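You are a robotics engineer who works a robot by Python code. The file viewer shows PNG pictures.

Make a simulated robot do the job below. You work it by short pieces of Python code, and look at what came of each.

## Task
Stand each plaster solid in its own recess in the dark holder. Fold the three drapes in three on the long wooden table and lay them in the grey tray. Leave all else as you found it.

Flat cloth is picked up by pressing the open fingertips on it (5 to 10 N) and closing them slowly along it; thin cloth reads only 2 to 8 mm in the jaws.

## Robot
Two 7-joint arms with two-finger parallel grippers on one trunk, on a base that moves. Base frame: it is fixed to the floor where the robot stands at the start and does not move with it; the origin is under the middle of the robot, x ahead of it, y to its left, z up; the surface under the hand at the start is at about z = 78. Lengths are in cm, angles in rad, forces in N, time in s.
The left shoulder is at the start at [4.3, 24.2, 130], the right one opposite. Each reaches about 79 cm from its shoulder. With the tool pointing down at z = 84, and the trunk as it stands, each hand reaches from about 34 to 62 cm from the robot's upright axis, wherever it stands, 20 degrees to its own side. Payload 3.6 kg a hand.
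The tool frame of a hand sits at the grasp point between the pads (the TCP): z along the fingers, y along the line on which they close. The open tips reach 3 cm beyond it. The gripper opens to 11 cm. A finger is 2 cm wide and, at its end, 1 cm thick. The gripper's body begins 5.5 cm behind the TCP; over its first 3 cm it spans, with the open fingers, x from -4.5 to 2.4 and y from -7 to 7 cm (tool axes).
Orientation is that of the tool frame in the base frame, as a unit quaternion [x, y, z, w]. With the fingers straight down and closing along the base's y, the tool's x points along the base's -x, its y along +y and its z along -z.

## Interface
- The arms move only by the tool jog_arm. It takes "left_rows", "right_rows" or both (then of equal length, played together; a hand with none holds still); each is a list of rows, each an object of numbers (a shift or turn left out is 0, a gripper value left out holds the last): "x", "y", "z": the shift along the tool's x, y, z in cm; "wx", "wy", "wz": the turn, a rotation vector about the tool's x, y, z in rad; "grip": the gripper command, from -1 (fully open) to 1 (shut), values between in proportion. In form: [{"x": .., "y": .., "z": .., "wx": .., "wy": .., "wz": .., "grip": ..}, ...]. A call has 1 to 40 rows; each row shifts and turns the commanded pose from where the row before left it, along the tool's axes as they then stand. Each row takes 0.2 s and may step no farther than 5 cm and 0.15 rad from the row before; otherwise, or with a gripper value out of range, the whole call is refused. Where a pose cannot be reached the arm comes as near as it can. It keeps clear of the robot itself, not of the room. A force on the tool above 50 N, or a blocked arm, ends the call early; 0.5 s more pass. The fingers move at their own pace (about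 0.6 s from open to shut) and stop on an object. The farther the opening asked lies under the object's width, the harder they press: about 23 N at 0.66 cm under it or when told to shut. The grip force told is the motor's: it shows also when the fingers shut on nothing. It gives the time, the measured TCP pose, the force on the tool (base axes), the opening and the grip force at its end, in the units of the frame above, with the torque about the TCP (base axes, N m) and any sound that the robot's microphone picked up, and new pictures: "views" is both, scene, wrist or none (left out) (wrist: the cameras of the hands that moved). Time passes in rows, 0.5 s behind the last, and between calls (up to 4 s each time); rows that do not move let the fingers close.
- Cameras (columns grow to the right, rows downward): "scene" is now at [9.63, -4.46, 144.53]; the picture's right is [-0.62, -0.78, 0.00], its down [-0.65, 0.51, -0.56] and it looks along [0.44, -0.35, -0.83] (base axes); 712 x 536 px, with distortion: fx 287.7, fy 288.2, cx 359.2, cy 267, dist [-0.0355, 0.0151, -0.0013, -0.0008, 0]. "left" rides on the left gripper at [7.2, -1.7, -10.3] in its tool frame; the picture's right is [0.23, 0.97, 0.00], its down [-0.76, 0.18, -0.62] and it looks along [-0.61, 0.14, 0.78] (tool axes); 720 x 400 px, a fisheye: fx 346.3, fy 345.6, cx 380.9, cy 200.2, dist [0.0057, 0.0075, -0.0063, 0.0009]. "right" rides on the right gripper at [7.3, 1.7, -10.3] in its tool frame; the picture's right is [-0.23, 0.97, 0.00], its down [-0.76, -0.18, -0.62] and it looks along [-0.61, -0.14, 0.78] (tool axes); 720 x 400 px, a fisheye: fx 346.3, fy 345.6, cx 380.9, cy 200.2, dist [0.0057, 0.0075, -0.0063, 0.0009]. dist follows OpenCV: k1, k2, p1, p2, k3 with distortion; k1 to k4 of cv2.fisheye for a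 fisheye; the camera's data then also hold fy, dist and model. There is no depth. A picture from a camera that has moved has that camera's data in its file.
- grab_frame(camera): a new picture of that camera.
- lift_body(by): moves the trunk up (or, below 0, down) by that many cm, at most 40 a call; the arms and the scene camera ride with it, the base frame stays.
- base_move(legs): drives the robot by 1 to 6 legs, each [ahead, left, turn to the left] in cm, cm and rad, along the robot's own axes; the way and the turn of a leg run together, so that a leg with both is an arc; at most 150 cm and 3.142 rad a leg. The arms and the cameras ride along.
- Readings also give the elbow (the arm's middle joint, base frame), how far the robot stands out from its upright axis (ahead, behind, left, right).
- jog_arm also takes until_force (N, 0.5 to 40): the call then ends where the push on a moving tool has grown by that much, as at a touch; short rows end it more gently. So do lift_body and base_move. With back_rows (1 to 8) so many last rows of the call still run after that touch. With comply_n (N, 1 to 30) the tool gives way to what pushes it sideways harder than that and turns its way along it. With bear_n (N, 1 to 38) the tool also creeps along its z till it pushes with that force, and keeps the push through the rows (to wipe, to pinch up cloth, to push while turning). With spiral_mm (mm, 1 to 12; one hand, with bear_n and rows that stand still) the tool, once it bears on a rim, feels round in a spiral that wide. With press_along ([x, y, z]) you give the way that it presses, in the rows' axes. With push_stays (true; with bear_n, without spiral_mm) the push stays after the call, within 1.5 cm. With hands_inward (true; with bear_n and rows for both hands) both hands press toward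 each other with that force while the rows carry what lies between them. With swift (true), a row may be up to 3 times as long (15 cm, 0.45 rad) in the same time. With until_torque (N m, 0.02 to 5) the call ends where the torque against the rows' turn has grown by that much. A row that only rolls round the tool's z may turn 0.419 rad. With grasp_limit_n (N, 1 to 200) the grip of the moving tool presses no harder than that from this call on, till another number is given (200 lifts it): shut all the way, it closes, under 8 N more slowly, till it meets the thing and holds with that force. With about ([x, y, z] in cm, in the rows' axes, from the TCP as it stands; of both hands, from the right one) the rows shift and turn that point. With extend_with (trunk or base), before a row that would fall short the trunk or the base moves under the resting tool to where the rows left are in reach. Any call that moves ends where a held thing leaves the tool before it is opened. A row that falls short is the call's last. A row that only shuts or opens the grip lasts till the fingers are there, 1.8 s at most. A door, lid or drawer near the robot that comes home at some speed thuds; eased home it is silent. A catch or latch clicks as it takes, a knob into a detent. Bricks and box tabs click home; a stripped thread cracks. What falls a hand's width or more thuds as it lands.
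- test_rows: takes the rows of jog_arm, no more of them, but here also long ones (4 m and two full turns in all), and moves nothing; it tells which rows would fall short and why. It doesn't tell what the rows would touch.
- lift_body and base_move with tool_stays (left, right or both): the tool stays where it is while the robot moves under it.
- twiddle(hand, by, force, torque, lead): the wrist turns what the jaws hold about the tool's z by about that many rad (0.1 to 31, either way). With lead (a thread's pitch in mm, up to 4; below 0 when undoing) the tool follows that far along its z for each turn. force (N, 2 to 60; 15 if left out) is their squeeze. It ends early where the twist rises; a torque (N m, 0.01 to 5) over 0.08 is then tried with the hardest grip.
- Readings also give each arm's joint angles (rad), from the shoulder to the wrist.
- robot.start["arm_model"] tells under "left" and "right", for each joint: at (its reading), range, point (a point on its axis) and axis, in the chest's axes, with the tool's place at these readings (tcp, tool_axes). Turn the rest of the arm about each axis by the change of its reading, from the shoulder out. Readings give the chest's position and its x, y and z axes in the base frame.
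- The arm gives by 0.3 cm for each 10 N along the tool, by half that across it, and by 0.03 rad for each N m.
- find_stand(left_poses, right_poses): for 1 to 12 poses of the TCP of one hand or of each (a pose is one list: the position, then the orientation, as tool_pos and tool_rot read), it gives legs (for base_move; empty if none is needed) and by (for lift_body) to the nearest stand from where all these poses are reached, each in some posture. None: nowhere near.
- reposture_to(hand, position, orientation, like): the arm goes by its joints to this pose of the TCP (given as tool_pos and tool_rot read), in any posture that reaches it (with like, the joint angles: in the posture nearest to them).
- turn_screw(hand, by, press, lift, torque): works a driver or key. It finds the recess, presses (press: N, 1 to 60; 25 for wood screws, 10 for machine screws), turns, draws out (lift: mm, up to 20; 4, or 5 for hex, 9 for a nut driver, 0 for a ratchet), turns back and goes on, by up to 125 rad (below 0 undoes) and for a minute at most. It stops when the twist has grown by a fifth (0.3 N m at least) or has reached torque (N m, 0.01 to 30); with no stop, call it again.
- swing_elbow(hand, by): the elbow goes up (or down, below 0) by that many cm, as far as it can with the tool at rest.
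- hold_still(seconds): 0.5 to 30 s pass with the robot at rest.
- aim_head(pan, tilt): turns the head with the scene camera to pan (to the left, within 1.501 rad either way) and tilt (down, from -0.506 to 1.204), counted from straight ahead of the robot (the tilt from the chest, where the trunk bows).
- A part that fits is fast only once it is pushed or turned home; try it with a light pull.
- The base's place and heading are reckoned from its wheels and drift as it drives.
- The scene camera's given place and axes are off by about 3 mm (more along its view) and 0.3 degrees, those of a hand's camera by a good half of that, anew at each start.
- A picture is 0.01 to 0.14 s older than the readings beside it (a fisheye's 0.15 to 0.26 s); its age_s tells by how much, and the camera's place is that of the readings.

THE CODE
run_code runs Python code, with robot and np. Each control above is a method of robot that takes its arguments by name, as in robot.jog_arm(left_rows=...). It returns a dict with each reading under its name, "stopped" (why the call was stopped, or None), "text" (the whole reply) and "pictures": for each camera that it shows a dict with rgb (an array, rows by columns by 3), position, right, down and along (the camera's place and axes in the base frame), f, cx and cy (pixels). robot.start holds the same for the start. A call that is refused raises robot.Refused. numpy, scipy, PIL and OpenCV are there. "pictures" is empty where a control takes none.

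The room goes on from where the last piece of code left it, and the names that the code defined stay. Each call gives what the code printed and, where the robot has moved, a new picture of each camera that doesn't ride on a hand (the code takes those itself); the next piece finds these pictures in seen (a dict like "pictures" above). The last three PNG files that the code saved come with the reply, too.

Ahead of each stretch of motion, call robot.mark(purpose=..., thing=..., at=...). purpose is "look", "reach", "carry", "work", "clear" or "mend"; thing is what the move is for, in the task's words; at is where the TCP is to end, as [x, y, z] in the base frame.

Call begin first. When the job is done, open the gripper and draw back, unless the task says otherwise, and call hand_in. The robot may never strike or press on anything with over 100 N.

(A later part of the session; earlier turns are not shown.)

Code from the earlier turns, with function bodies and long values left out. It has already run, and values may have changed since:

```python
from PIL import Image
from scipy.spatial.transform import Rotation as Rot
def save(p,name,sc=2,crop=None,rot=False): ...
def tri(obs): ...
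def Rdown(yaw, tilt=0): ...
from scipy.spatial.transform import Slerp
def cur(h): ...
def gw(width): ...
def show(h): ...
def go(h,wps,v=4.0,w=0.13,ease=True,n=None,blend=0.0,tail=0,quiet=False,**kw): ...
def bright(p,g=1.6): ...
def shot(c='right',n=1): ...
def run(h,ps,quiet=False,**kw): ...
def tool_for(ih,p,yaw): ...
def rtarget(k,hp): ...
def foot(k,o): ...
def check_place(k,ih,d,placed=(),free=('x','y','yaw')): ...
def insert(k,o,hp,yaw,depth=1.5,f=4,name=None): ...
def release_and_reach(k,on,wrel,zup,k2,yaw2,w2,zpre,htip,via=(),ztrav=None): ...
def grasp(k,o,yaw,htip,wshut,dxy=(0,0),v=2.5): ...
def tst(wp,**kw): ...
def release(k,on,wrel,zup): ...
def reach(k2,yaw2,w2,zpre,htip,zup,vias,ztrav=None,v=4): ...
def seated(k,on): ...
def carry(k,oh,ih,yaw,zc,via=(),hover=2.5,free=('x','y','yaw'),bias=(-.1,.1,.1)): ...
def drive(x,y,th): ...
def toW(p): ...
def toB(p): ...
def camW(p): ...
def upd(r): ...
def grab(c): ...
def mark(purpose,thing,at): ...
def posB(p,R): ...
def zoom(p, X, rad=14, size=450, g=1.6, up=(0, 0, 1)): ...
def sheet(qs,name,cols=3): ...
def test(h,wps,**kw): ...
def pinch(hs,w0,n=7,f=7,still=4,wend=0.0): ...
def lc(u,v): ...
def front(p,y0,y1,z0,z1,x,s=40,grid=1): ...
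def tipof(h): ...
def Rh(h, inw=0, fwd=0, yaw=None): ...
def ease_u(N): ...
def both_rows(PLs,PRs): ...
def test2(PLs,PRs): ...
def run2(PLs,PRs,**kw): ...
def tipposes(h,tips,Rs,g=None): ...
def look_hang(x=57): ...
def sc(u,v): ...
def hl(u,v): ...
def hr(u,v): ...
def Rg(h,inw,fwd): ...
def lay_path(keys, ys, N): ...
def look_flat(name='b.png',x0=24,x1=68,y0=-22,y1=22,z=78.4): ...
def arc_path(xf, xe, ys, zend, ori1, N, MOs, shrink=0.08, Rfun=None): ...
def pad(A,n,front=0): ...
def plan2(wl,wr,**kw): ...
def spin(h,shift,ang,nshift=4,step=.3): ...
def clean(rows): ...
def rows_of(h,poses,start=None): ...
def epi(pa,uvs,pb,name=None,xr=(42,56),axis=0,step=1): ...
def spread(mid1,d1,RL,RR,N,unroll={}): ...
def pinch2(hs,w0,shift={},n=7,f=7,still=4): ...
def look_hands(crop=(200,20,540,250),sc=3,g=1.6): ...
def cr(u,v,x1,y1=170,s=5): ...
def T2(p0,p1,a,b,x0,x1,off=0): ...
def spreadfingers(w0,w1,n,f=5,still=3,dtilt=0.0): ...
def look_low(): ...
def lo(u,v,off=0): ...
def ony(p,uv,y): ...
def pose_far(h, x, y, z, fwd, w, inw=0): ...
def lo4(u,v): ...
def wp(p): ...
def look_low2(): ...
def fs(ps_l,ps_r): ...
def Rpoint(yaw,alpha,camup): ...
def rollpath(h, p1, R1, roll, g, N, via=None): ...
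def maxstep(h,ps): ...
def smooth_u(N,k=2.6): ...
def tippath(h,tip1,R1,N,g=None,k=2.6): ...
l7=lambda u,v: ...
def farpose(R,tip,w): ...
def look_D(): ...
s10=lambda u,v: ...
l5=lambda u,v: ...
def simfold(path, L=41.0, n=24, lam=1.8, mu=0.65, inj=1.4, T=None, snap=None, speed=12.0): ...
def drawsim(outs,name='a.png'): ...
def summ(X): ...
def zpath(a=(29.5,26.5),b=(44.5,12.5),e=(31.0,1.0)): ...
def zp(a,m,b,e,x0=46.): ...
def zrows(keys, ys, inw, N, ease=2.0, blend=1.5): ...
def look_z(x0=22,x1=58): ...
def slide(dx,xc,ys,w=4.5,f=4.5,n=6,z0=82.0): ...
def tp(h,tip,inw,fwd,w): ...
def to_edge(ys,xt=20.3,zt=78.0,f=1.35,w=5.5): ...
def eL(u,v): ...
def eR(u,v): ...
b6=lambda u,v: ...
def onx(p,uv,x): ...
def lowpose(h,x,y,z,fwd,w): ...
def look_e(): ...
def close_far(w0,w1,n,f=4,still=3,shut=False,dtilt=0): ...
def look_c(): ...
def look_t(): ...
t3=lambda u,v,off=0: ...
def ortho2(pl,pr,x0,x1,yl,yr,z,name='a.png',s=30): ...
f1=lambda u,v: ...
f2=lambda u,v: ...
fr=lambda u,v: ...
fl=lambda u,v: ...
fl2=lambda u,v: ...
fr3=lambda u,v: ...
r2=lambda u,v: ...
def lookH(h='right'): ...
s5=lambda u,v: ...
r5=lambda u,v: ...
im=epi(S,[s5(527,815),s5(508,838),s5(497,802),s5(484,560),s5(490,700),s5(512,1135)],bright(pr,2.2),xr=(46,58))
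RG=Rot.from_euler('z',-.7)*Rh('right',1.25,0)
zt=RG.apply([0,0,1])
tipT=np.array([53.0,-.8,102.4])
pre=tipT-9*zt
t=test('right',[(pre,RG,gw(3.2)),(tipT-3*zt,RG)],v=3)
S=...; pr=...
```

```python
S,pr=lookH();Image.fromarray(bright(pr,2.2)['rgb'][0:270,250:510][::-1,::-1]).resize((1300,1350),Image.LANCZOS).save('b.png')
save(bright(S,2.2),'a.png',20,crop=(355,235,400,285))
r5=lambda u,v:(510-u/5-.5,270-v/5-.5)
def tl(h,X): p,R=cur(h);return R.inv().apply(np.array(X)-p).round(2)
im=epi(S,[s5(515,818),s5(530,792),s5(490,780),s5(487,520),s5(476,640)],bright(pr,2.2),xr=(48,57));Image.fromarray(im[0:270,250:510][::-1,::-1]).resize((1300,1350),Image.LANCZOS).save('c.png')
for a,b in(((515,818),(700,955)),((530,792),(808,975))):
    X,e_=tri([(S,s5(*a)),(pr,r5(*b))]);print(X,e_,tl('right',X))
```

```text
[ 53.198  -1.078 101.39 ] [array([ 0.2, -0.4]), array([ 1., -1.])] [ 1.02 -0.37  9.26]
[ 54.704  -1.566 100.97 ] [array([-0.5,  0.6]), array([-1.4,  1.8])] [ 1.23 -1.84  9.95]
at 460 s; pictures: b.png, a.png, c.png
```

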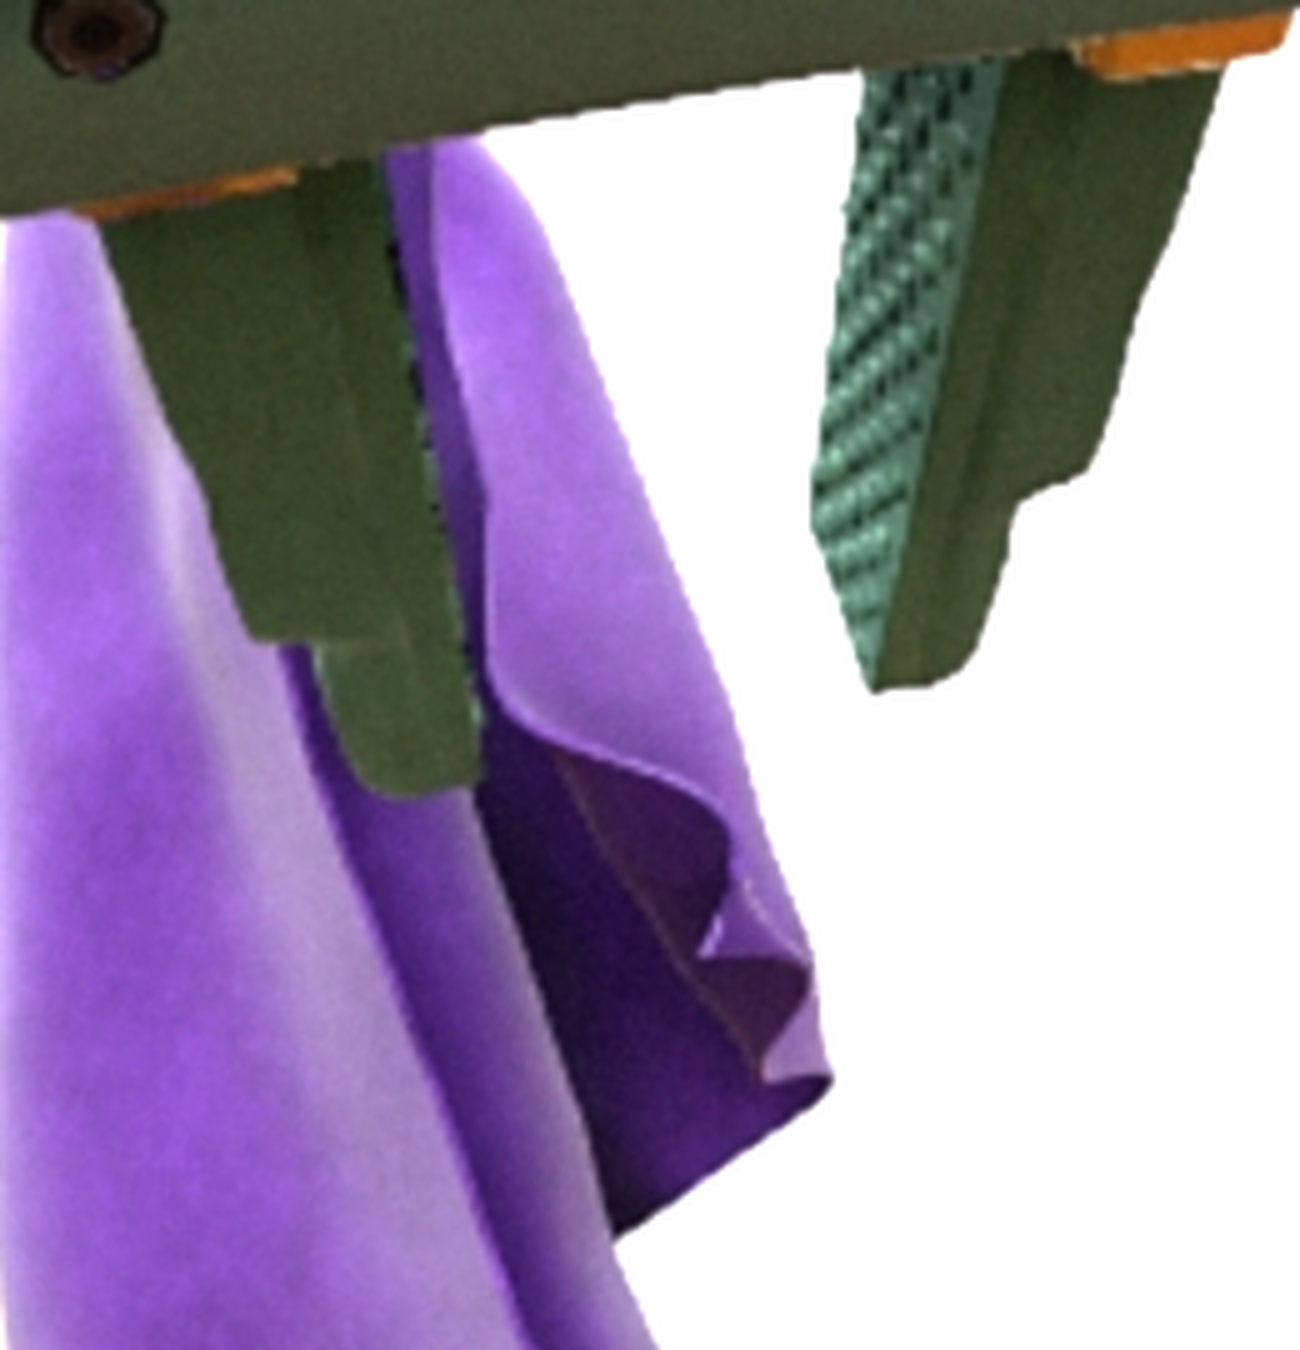

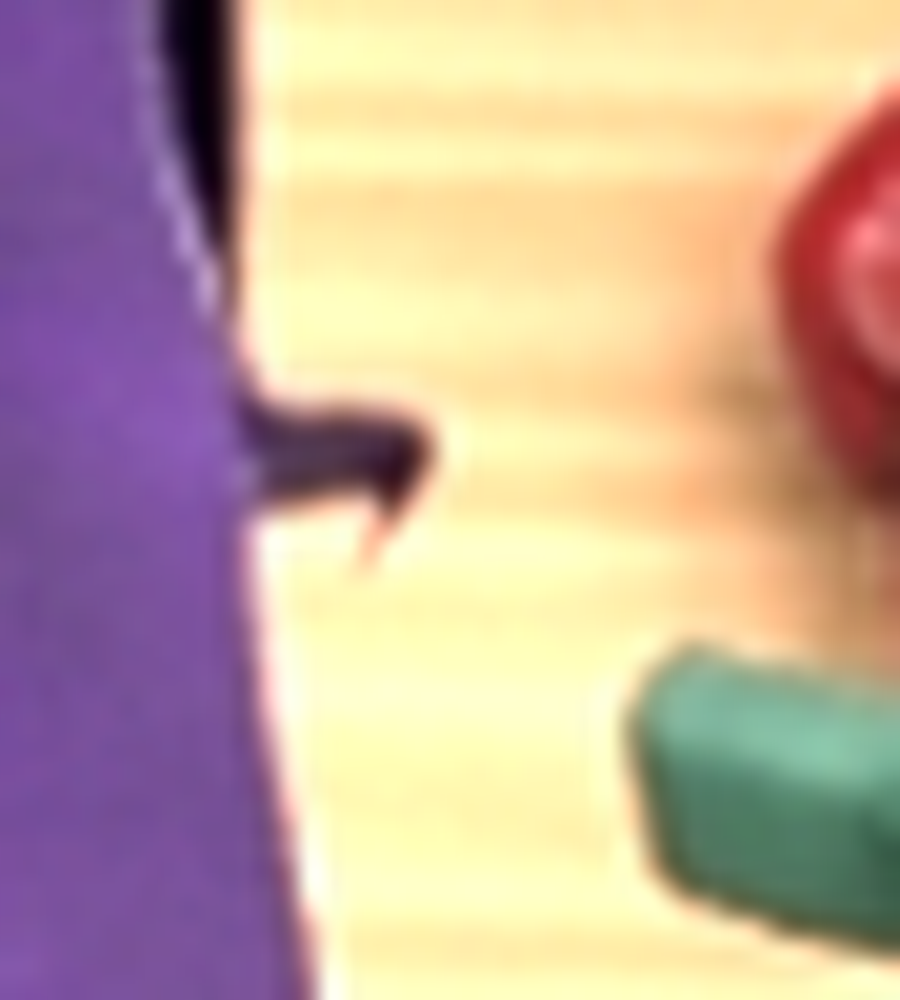

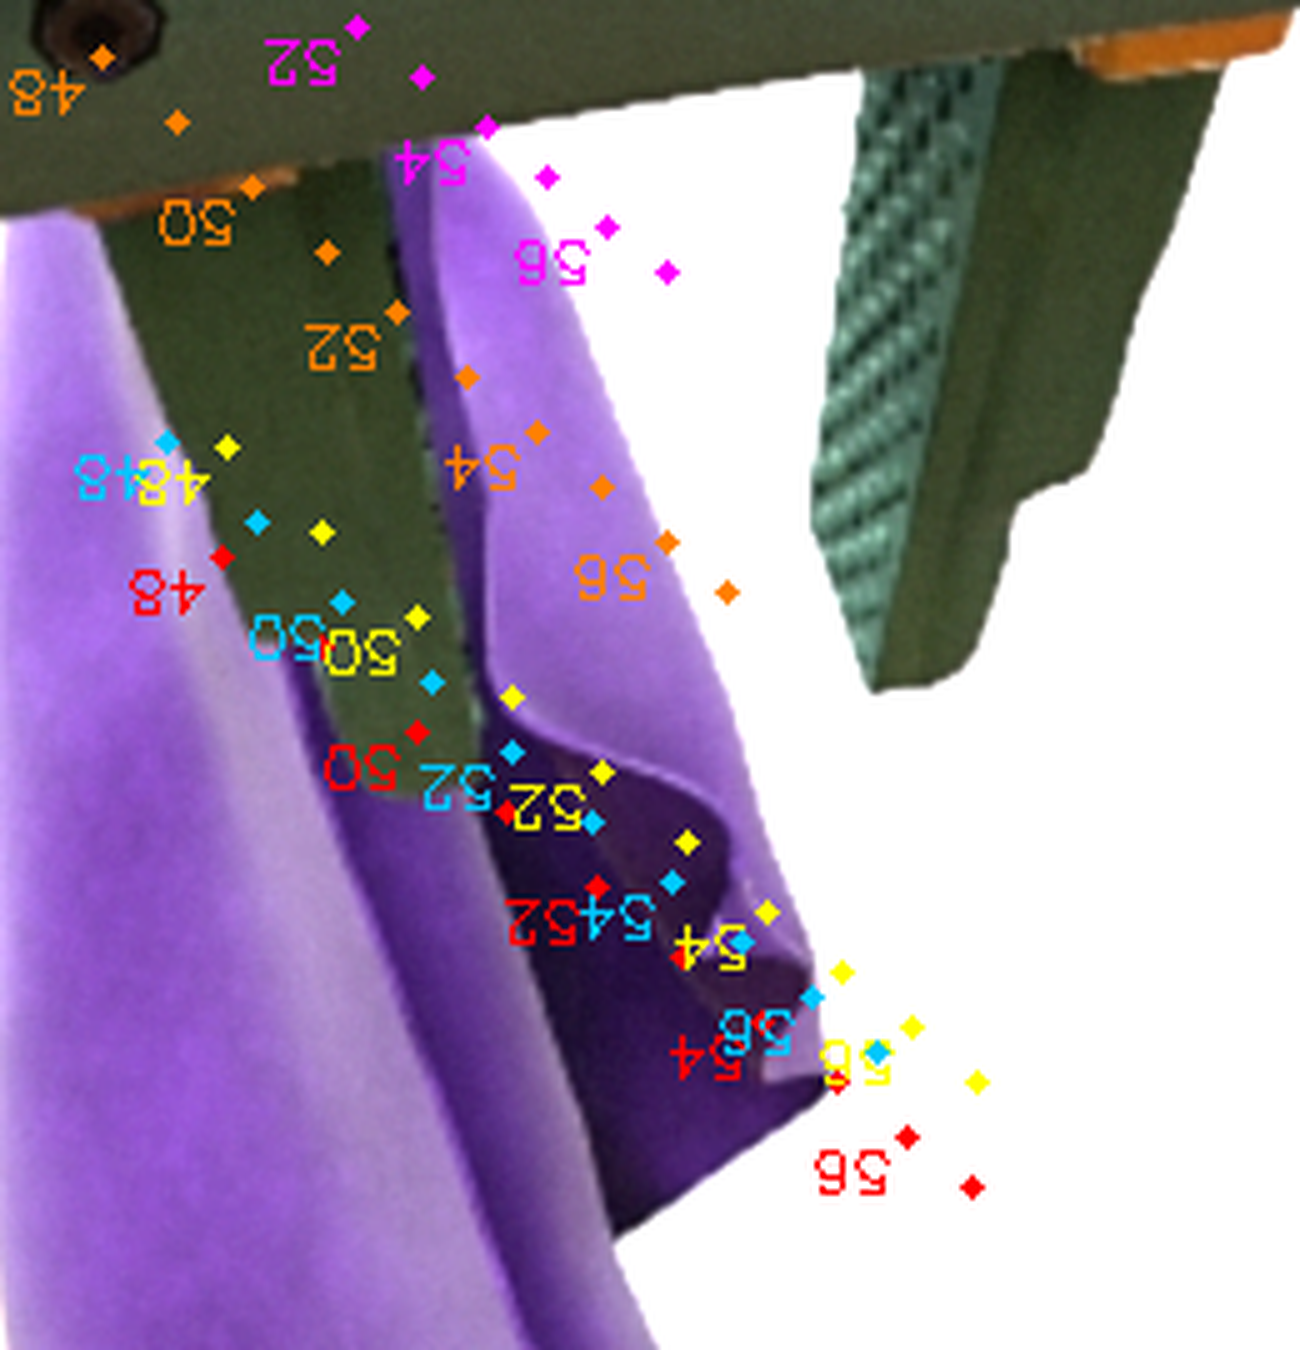

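```python
p,R=cur('right');a=p+R.apply([.2,-.6,3]);b=p+R.apply([.25,-.65,8.3])
mark('reach','purple drape',b);go('right',[(a,R,gw(3.8)),(b,R)],v=2.0,blend=.6)
S,pr=lookH();Image.fromarray(bright(pr,2.2)['rgb'][0:270,250:510][::-1,::-1]).resize((1300,1350),Image.LANCZOS).save('b.png')
save(bright(S,2.2),'a.png',14,crop=(345,225,415,295))
```

```text
t 461.9 stop None right pos [53.05, -1.76, 102.41] rot [-0.3426, 0.7357, 0.2499, 0.5281] F [-0.69, -0.9, -1.2] T [0.15, -0.14, 0.0] w 3.74 gf 0.0 q [0.602, 0.489, -0.696, 2.035, 0.935, -0.895, 0.293] elb [23.53, -35.69, 97.99] chest [6.41, 1.45, 122.32]
  >> right joints allow a turn about the tool's z of: [2.793, -5.76]
at 462 s; pictures: scene, b.png, a.png
```

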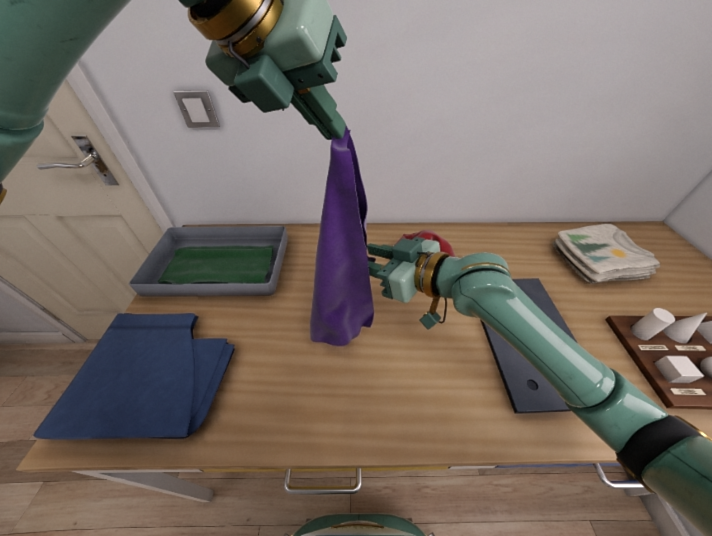

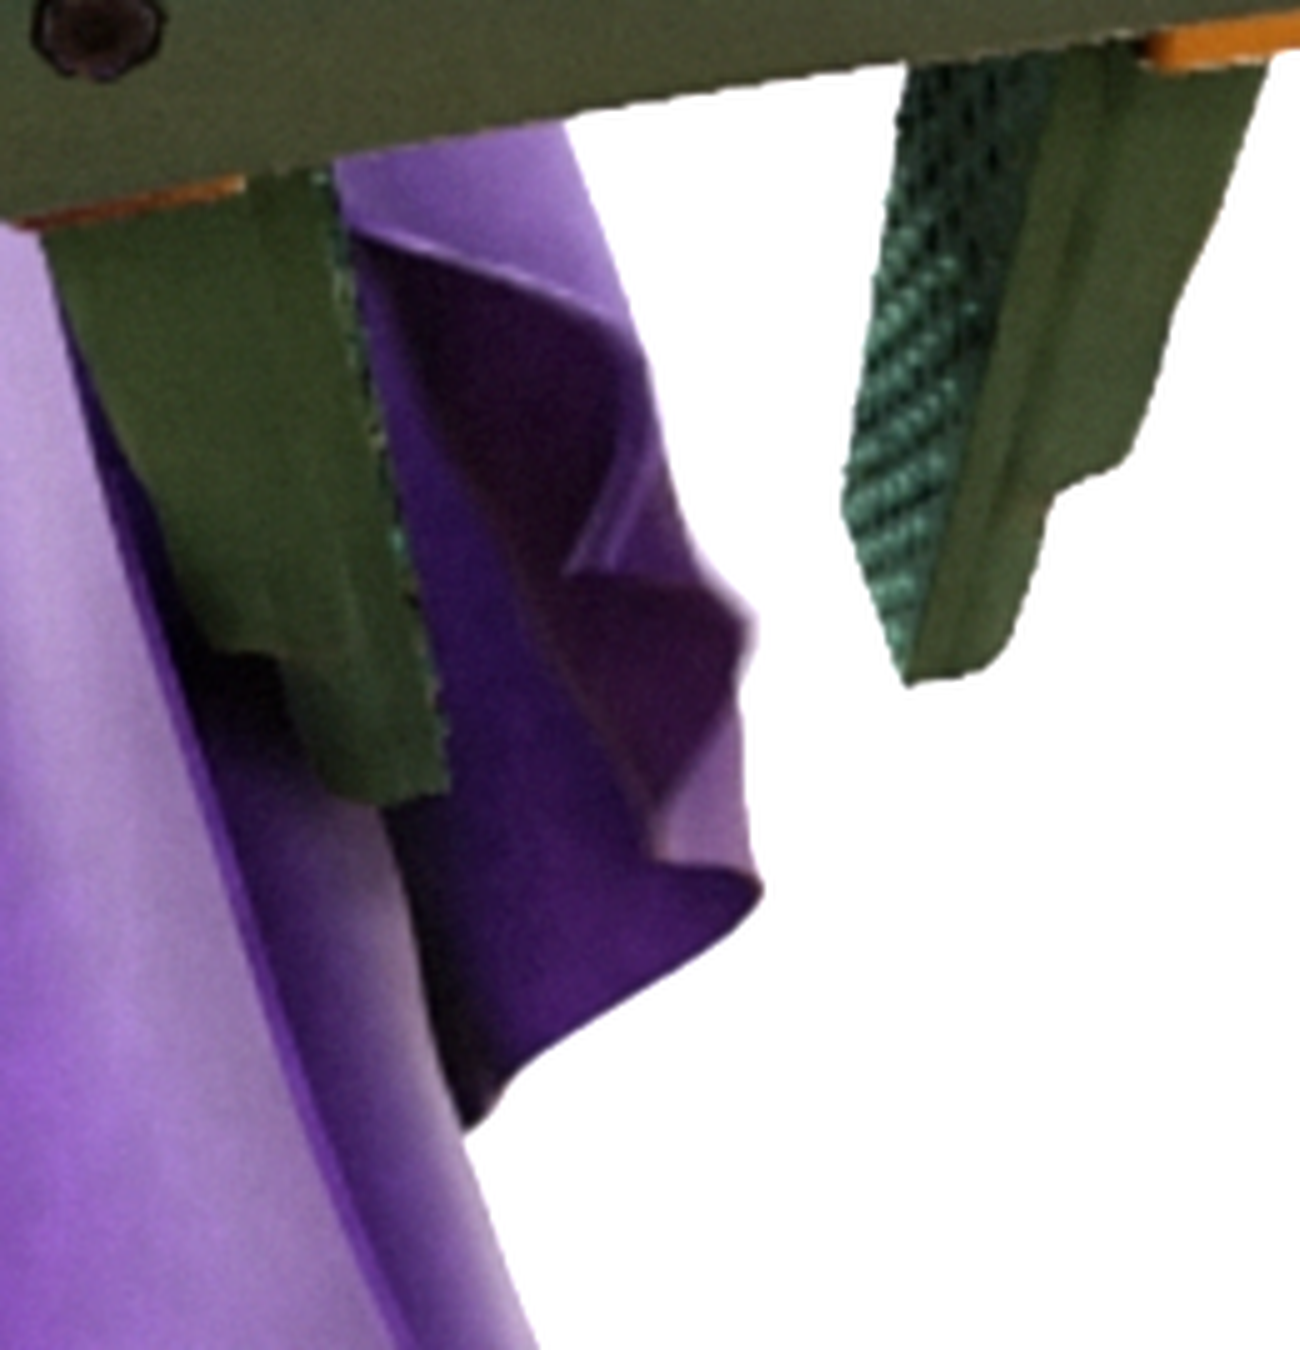

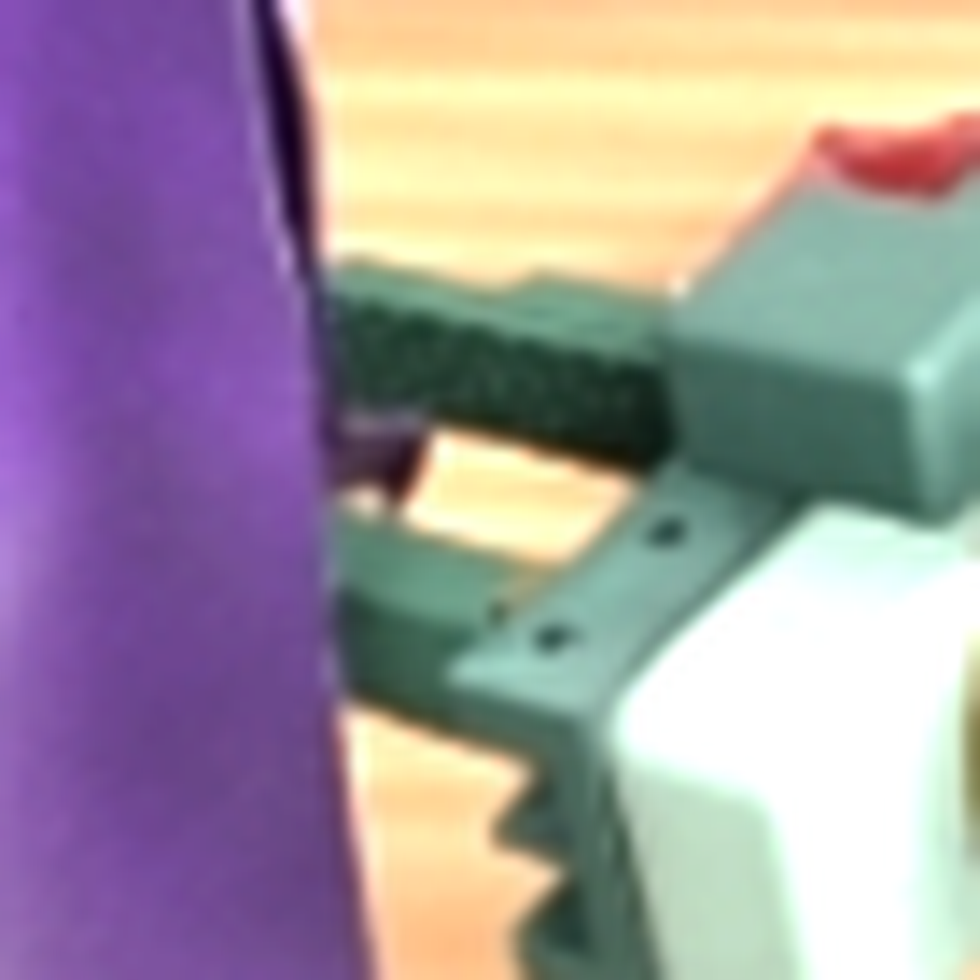

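```python
p,R=cur('right');mark('work','purple drape',p)
ps=[(p+R.apply([.1*u,-.3*u,0]),R,g) for u,g in((.4,gw(2.6)),(.8,gw(1.6)),(1,gw(.7)),(1,1.0))]
run('right',ps)
S,pr=lookH();Image.fromarray(bright(pr,2.4)['rgb'][30:230,270:490][::-1,::-1]).resize((1100,1000),Image.LANCZOS).save('b.png')
save(bright(S,2.2),'a.png',14,crop=(345,225,415,295))
```

```text
t 463.8 stop None right pos [53.22, -1.97, 102.3] rot [-0.3425, 0.7344, 0.25, 0.53] F [-0.8, -0.81, -0.9] T [0.11, -0.13, -0.01] w 0.21 gf 18.7 q [0.602, 0.496, -0.696, 2.028, 0.941, -0.881, 0.281] elb [23.44, -35.9, 98.11] chest [6.39, 1.46, 122.32]
  >> right joints allow a turn about the tool's z of: [2.967, -5.76]
at 464 s; pictures: scene, b.png, a.png
```

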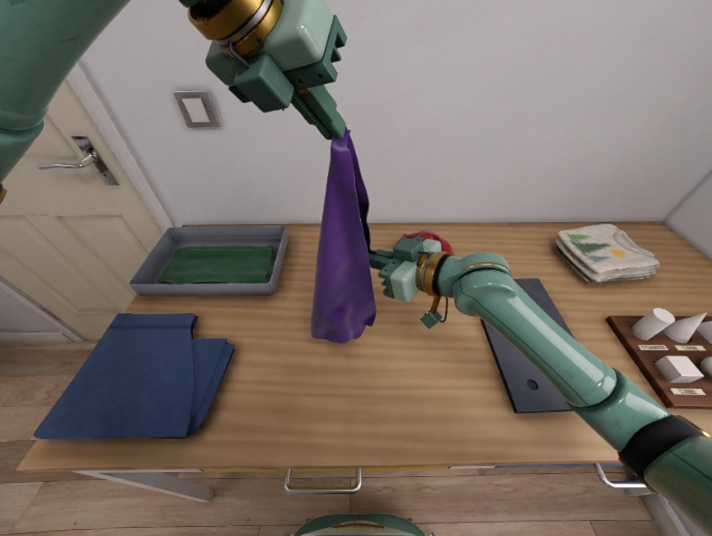

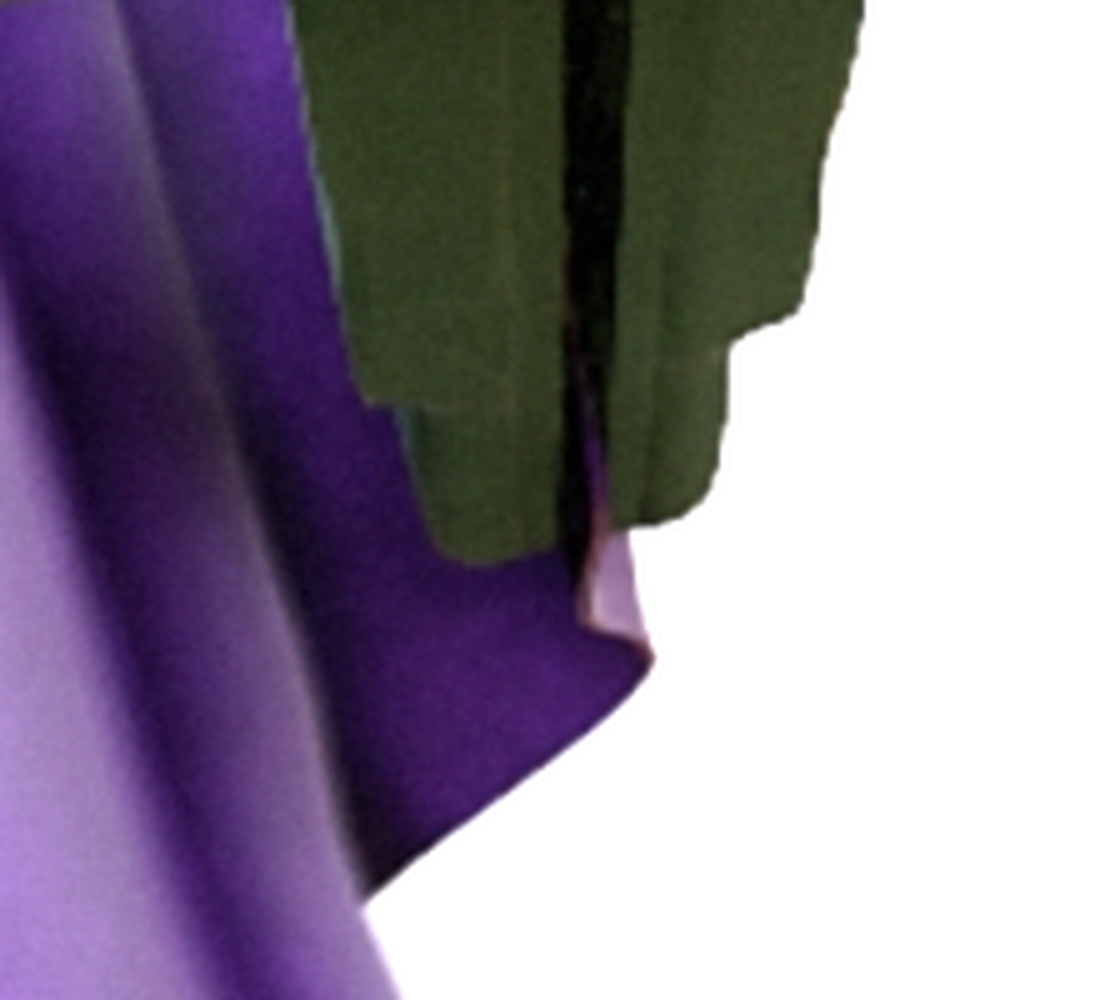

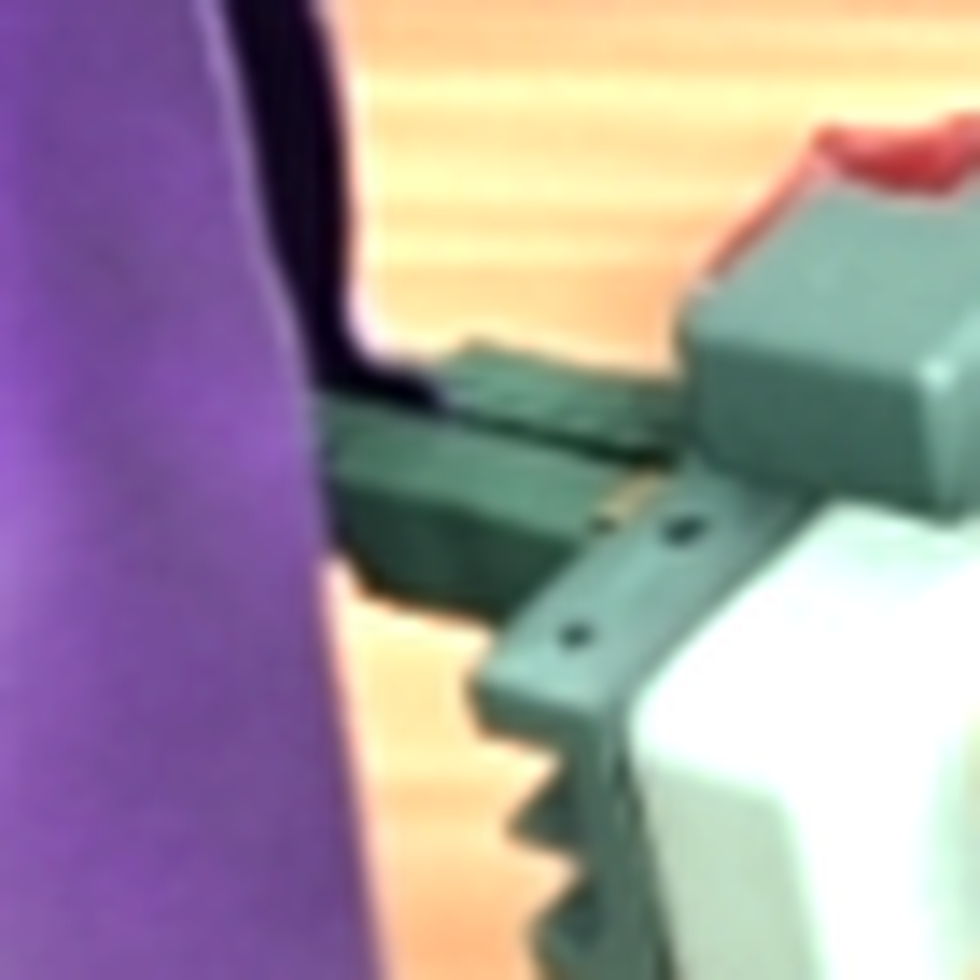

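```python
FLIP={'left':True,'right':False}
def Rh(h,inw=0,fwd=0,yaw=None):
    s=1 if h=='right' else -1
    R=Rot.from_euler('y',-fwd)*Rdown(s*np.pi/2 if yaw is None else yaw,inw)
    return R*Rot.from_rotvec([0,0,np.pi]) if FLIP[h] else R
print(np.linalg.norm(tipof('left')-tipof('right')))
PL,PR=spread([60,1,122],24.0,Rh('left',.65,.6),Rh('right',.25,.6),16,unroll={'left':1.34})
print(maxstep('left',PL),maxstep('right',PR),min(np.linalg.norm(a[0]-b[0]) for a,b in zip(PL,PR)))
if test2(PL,PR):
    mark('work','purple drape',PR[-1][0]);run2(PL,PR)
```

```text
24.450279243391634
(np.float64(0.09705490021334227), np.float64(1.3623807071261747)) (np.float64(0.08001326937622924), np.float64(1.8563938233605655)) 26.55027354103737
16 rows: every row is in reach
t 469.5 stop None left pos [58.52, 14.85, 124.05] rot [-0.5742, 0.7073, -0.412, -0.0163] F [-0.17, -1.03, -0.5] T [-0.1, -0.02, 0.0] w 0.21 gf 22.8 q [1.215, 0.019, 0.003, 1.7, 2.061, -2.859, -3.011] elb [37.4, 26.21, 110.5] chest [6.4, 1.45, 122.31]
t 469.5 stop None right pos [58.31, -11.72, 124.44] rot [-0.6945, 0.6454, -0.1263, 0.2919] F [-0.93, 0.18, -1.0] T [0.09, -0.15, 0.0] w 0.21 gf 19.2 q [1.7, 0.571, -1.005, 1.719, 1.902, -1.997, 0.056] elb [35.86, -37.51, 124.0] chest [6.4, 1.45, 122.31]
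  >> left joints allow a turn about the tool's z of: [0.0, -6.283]
  >> right joints allow a turn about the tool's z of: [3.142, -3.316]
at 469 s; pictures: scene
```

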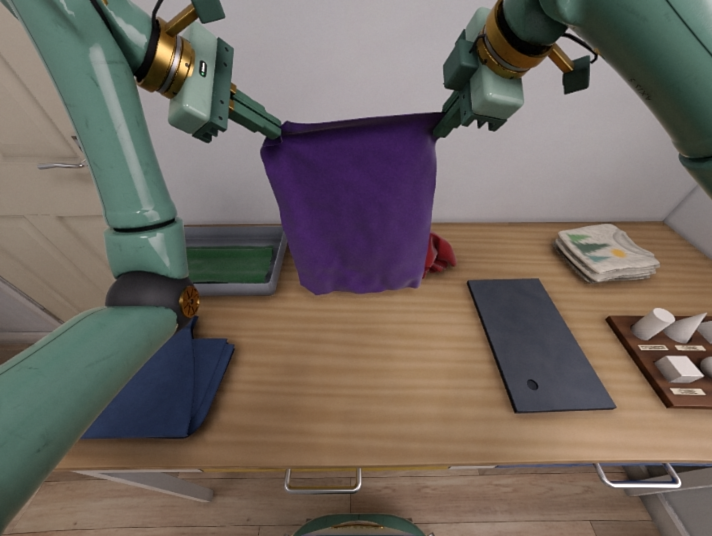

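```python
S=shot('scene',8);pl=shot('left',4);pr=shot('right',4)
save(bright(S,2.2),'a.png',5,crop=(235,90,475,310))
Image.fromarray(np.vstack([bright(pl,2.4)['rgb'][0:230,220:540][::-1,::-1],bright(pr,2.2)['rgb'][0:230,220:540][::-1,::-1]])).resize((1120,1610),Image.LANCZOS).save('c.png')
Image.fromarray(front(bright(S,2),-18,20,76,126,60,s=22,grid=2)).save('b.png')
print(tipof('left'),tipof('right'));print(robot.start['arm_model']['left'])
```

```text
[ 59.87   13.045 122.07 ] [ 59.967 -10.993 122.047]
{'at': [1.73922, 0.17, -1.7736, 2.09579, 2.04518, -1.61897, 2.40245], 'range': [[-1.15192, 2.96706], [-0.40143, 2.56563], [-2.56563, 2.56563], [0.03491, 2.51327], [-2.86234, 2.86234], [-2.86234, 2.86234], [-3.00197, 3.00197]], 'point': [[1.95, 17.39, 0.02], [1.95, 24.2, 0.02], [11.05, 25.78, 1.57], [32.84, 26.66, 4.68], [32.67, 17.2, 2.73], [26.47, -0.83, -1.79], [26.85, -0.86, -7.27]], 'axis': [[0.0, -1.0, 0.0002], [-0.1679, 0.0002, 0.9858], [-0.9716, -0.1692, -0.1655], [0.1309, 0.1984, -0.9713], [0.3163, 0.9202, 0.2305], [-0.6173, 0.6417, 0.4552], [-0.0683, 0.0061, 0.9976]], 'slides': [False, False, False, False, False, False, False], 'tcp': [27.77, -0.94, -20.74], 'tool_axes': [[-0.9977, -0.0023, -0.0683], [-0.0019, 1.0, -0.0062], [0.0683, -0.0061, -0.9976]]}
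at 472 s; pictures: a.png, c.png, b.png
```

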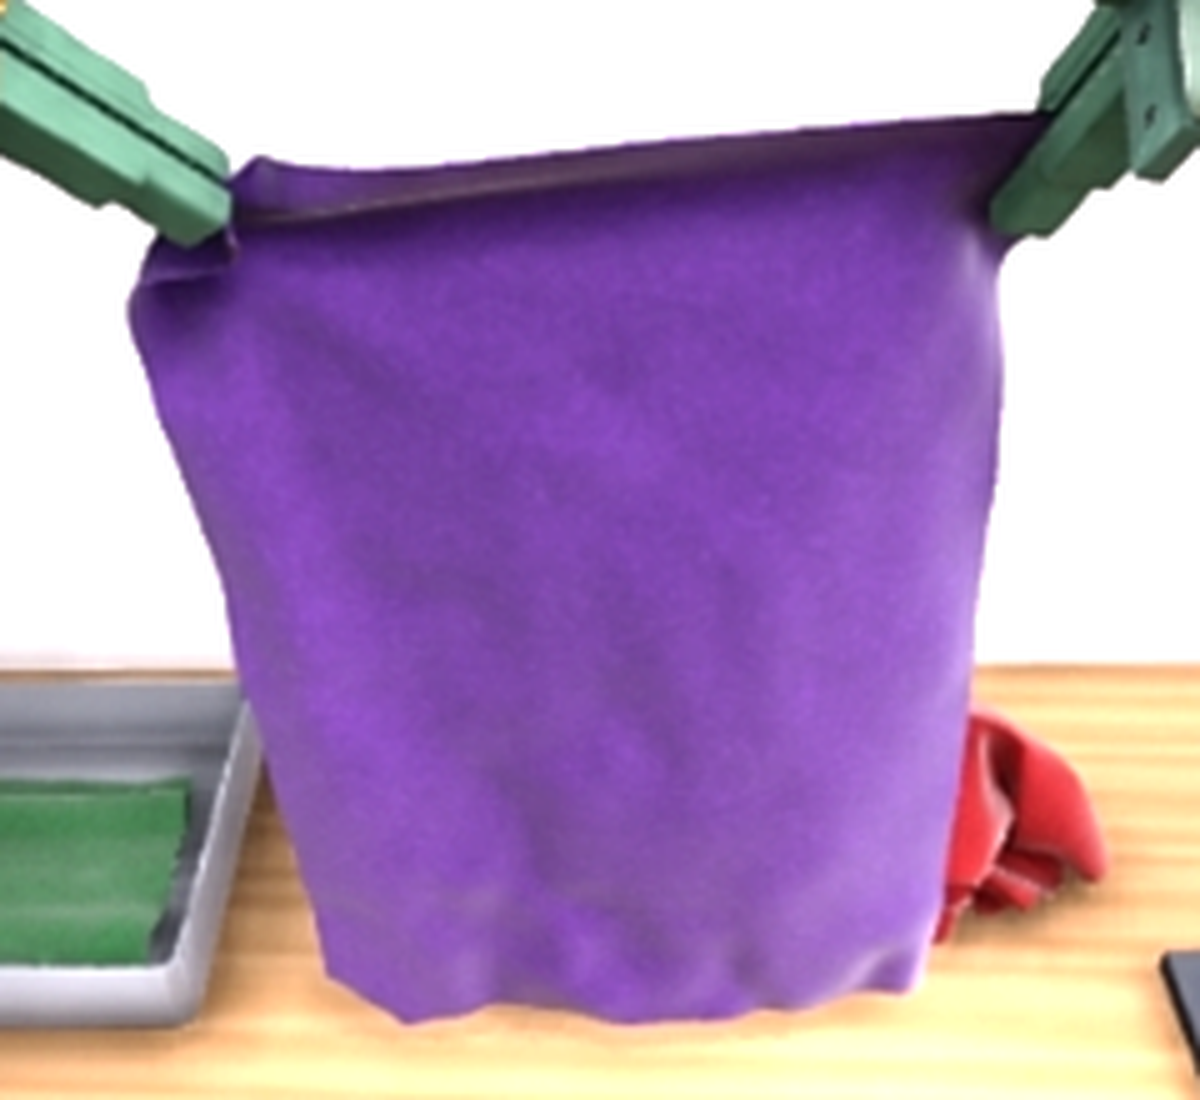

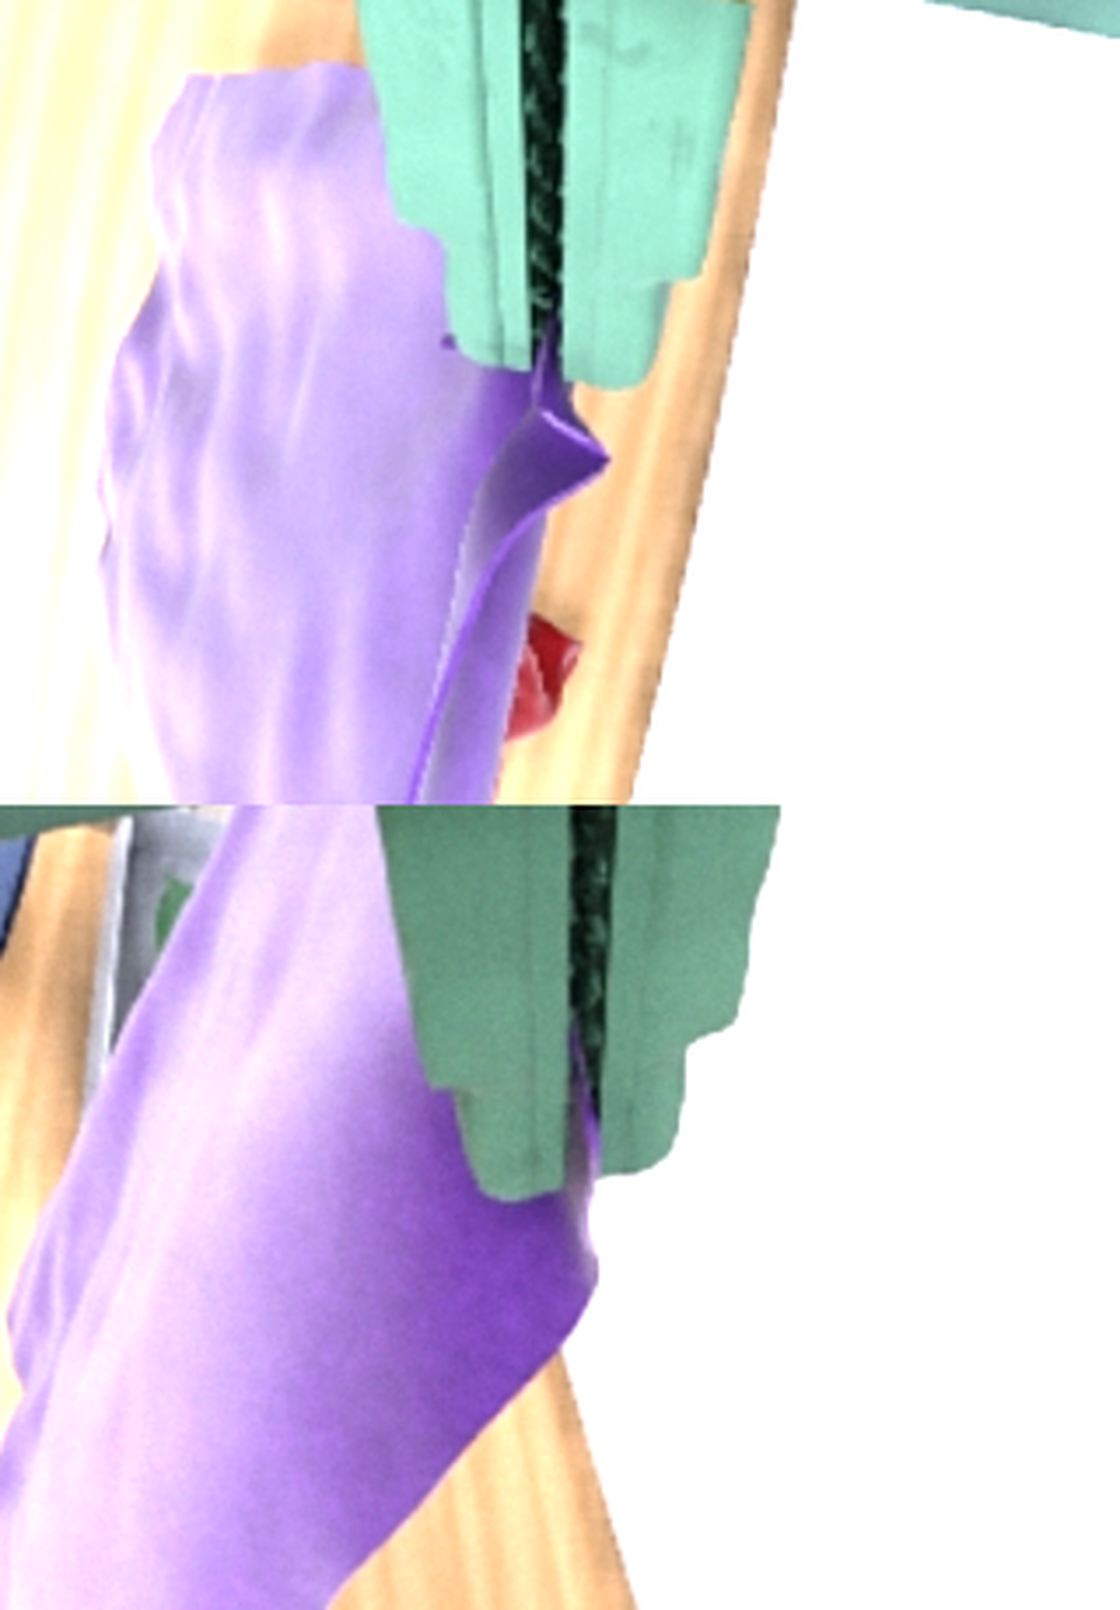

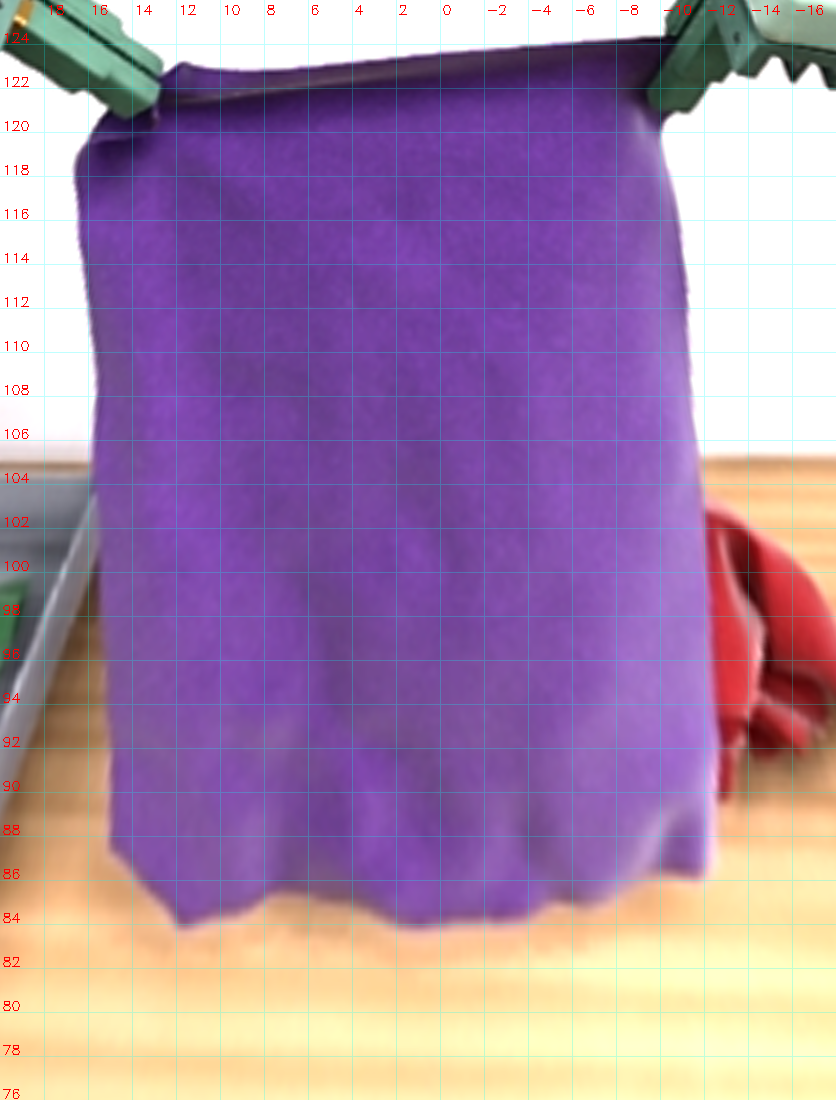

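```python
FLIP['left']=False
N=14;RRh=Rh('right',.45,.5);RL1=Rh('left',1.2,.1)*Rot.from_rotvec([0,0,1.9])
a,b=tipof('left'),tipof('right');b1=np.array([51,-3,125.]);a1=np.array([51,3.5,102.])
v0=a-b;v1=a1-b1;d0=np.linalg.norm(v0);d1=np.linalg.norm(v1);ax=np.cross(v0,v1);ang=np.arctan2(np.linalg.norm(ax),v0@v1);ax/=np.linalg.norm(ax)
U=np.minimum(ease_u(N),1);TR=[b+(b1-b)*u for u in U];TL=[t+Rot.from_rotvec(ax*ang*u).apply(v0/d0)*(d0+(d1-d0)*u) for t,u in zip(TR,U)]
slL=Slerp([0,1],Rot.concatenate([cur('left')[1],RL1*Rot.from_rotvec([0,0,np.pi-1.9])]));slR=Slerp([0,1],Rot.concatenate([cur('right')[1],RRh]))
PL=tipposes('left',TL,[slL(u)*Rot.from_rotvec([0,0,-(np.pi-1.9)*u]) for u in U]);PR=tipposes('right',TR,slR(U))
print(d0,d1,maxstep('left',PL),maxstep('right',PR))
if test2(PL,PR) and maxstep('left',PL)[0]<.15:
    mark('work','purple drape',PL[-1][0]);run2(PL,PR)
```

```text
24.038338975310143 23.90083680543424 (np.float64(0.14017426695730137), np.float64(2.3901621505685147)) (np.float64(0.018332365680911223), np.float64(0.9366276393279565))
14 rows: every row is in reach
t 475.2 stop None left pos [50.95, 6.18, 103.56] rot [0.8013, -0.1653, 0.1385, 0.5581] F [-1.14, -2.87, 12.9] T [-0.51, -0.13, -0.08] w 0.23 gf 22.8 q [0.588, -0.106, 0.051, 1.724, 1.976, -2.258, -2.197] elb [24.99, 22.5, 95.7] chest [6.42, 1.44, 122.29]
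t 475.2 stop None right pos [49.77, -4.18, 126.81] rot [-0.7104, 0.6292, -0.0176, 0.3148] F [0.35, 1.96, -14.4] T [-0.2, -0.12, -0.05] w 0.21 gf 18.9 q [1.773, 0.51, -0.993, 1.874, 2.112, -1.951, 0.297] elb [36.45, -35.82, 126.11] chest [6.42, 1.44, 122.29]
  >> left joints allow a turn about the tool's z of: [0.873, -6.283]
  >> right joints allow a turn about the tool's z of: [3.665, -3.84]
at 475 s; pictures: scene
```

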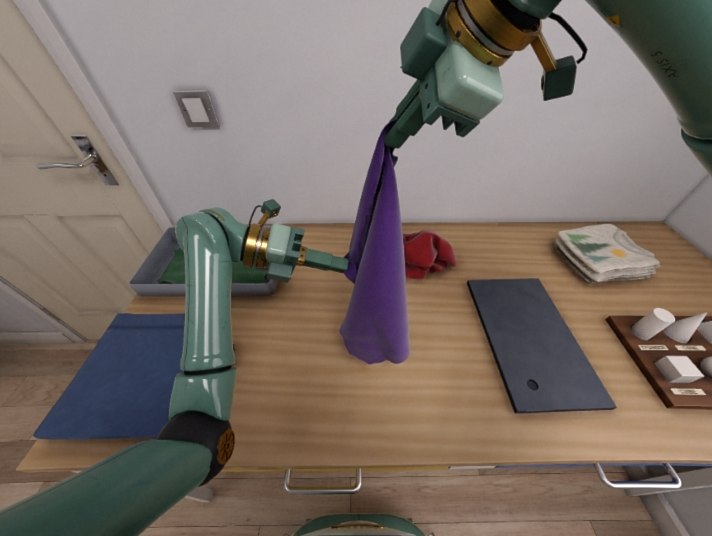

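```python
p,R=cur('left');RL2=Rh('left',1.25,.1)
ps=[(p+[0,-.2,.9],R,1.0),(p+[0,-.3,1.4],R,1.0),(p+[0,-.3,1.4],R,gw(3))]
p2=p+[0,-.3,1.4];p3=np.array([50,14,104.5]);sl=Slerp([0,1],Rot.concatenate([R,RL2*Rot.from_rotvec([0,0,1.9])]))
for u in(.12,.35): ps.append((p2+(p3-p2)*u,sl(u),gw(3.6)))
for u,k in((.6,.06),(.8,.13),(.95,.2),(1,.27)): ps.append((p2+(p3-p2)*u,sl(u)*Rot.from_rotvec([0,0,-1.9*k]),gw(3.6)))
for k in(.44,.62,.8,.93,1): ps.append((p3,sl(1)*Rot.from_rotvec([0,0,-1.9*k]),gw(3.6)))
t=robot.test_rows(left_rows=rows_of('left',ps))['text'];print(t[:300])
if 'every row' in t:
    mark('clear','purple drape',p3);run('left',ps);show('right')
```

```text
every row is in reach
t 482.7 stop None left pos [50.03, 14.06, 104.16] rot [0.5931, 0.5599, -0.3828, 0.4339] F [-0.2, -0.03, -0.3] T [-0.03, -0.0, 0.02] w 3.64 gf 0.1 q [0.588, 0.41, -0.178, 1.745, 2.22, -1.812, -0.48] elb [24.04, 37.58, 97.69] chest [6.42, 1.48, 122.25]
  >> left joints allow a turn about the tool's z of: [3.142, -4.189]
t 482.7 stop None right pos [49.71, -4.31, 127.39] rot [-0.7082, 0.6283, -0.0151, 0.3216] F [-1.03, -0.64, -1.0] T [0.1, -0.16, -0.03] w 0.21 gf 18.6 q [1.778, 0.515, -0.983, 1.873, 2.117, -1.948, 0.295] elb [36.35, -35.92, 126.2] chest [6.42, 1.48, 122.25]
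at 483 s; pictures: scene
```

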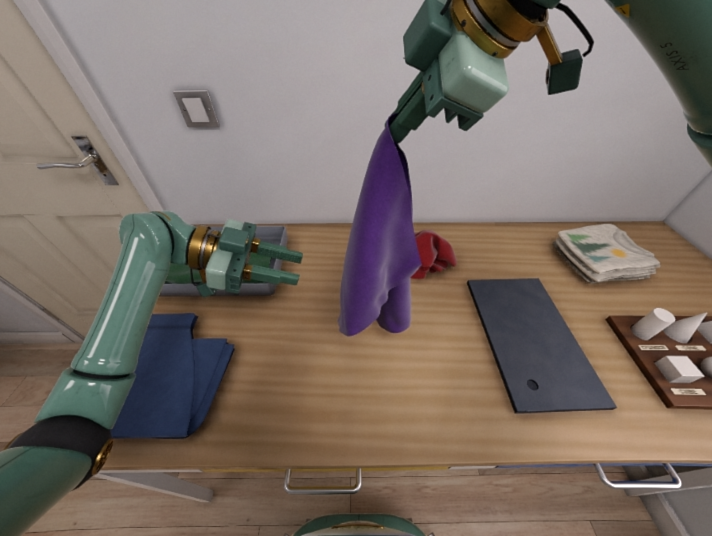

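```python
def lookH(h='right',x0=270):
    S=shot('scene',6);p=shot(h,6)
    save(bright(S,1.9),'a.png',5,crop=(x0,100,x0+180,360))
    Image.fromarray(bright(p,1.7)['rgb'][::-1,::-1]).resize((1440,800),Image.LANCZOS).save('b.png');return S,p
S,pl=lookH('left',290);s5=lambda u,v:(290+u/5-.5,100+v/5-.5)
pr=shot('right',4);Image.fromarray(bright(pr,1.7)['rgb'][::-1,::-1]).resize((1440,800),Image.LANCZOS).save('c.png')
```

```text
at 488 s; pictures: a.png, b.png, c.png
```

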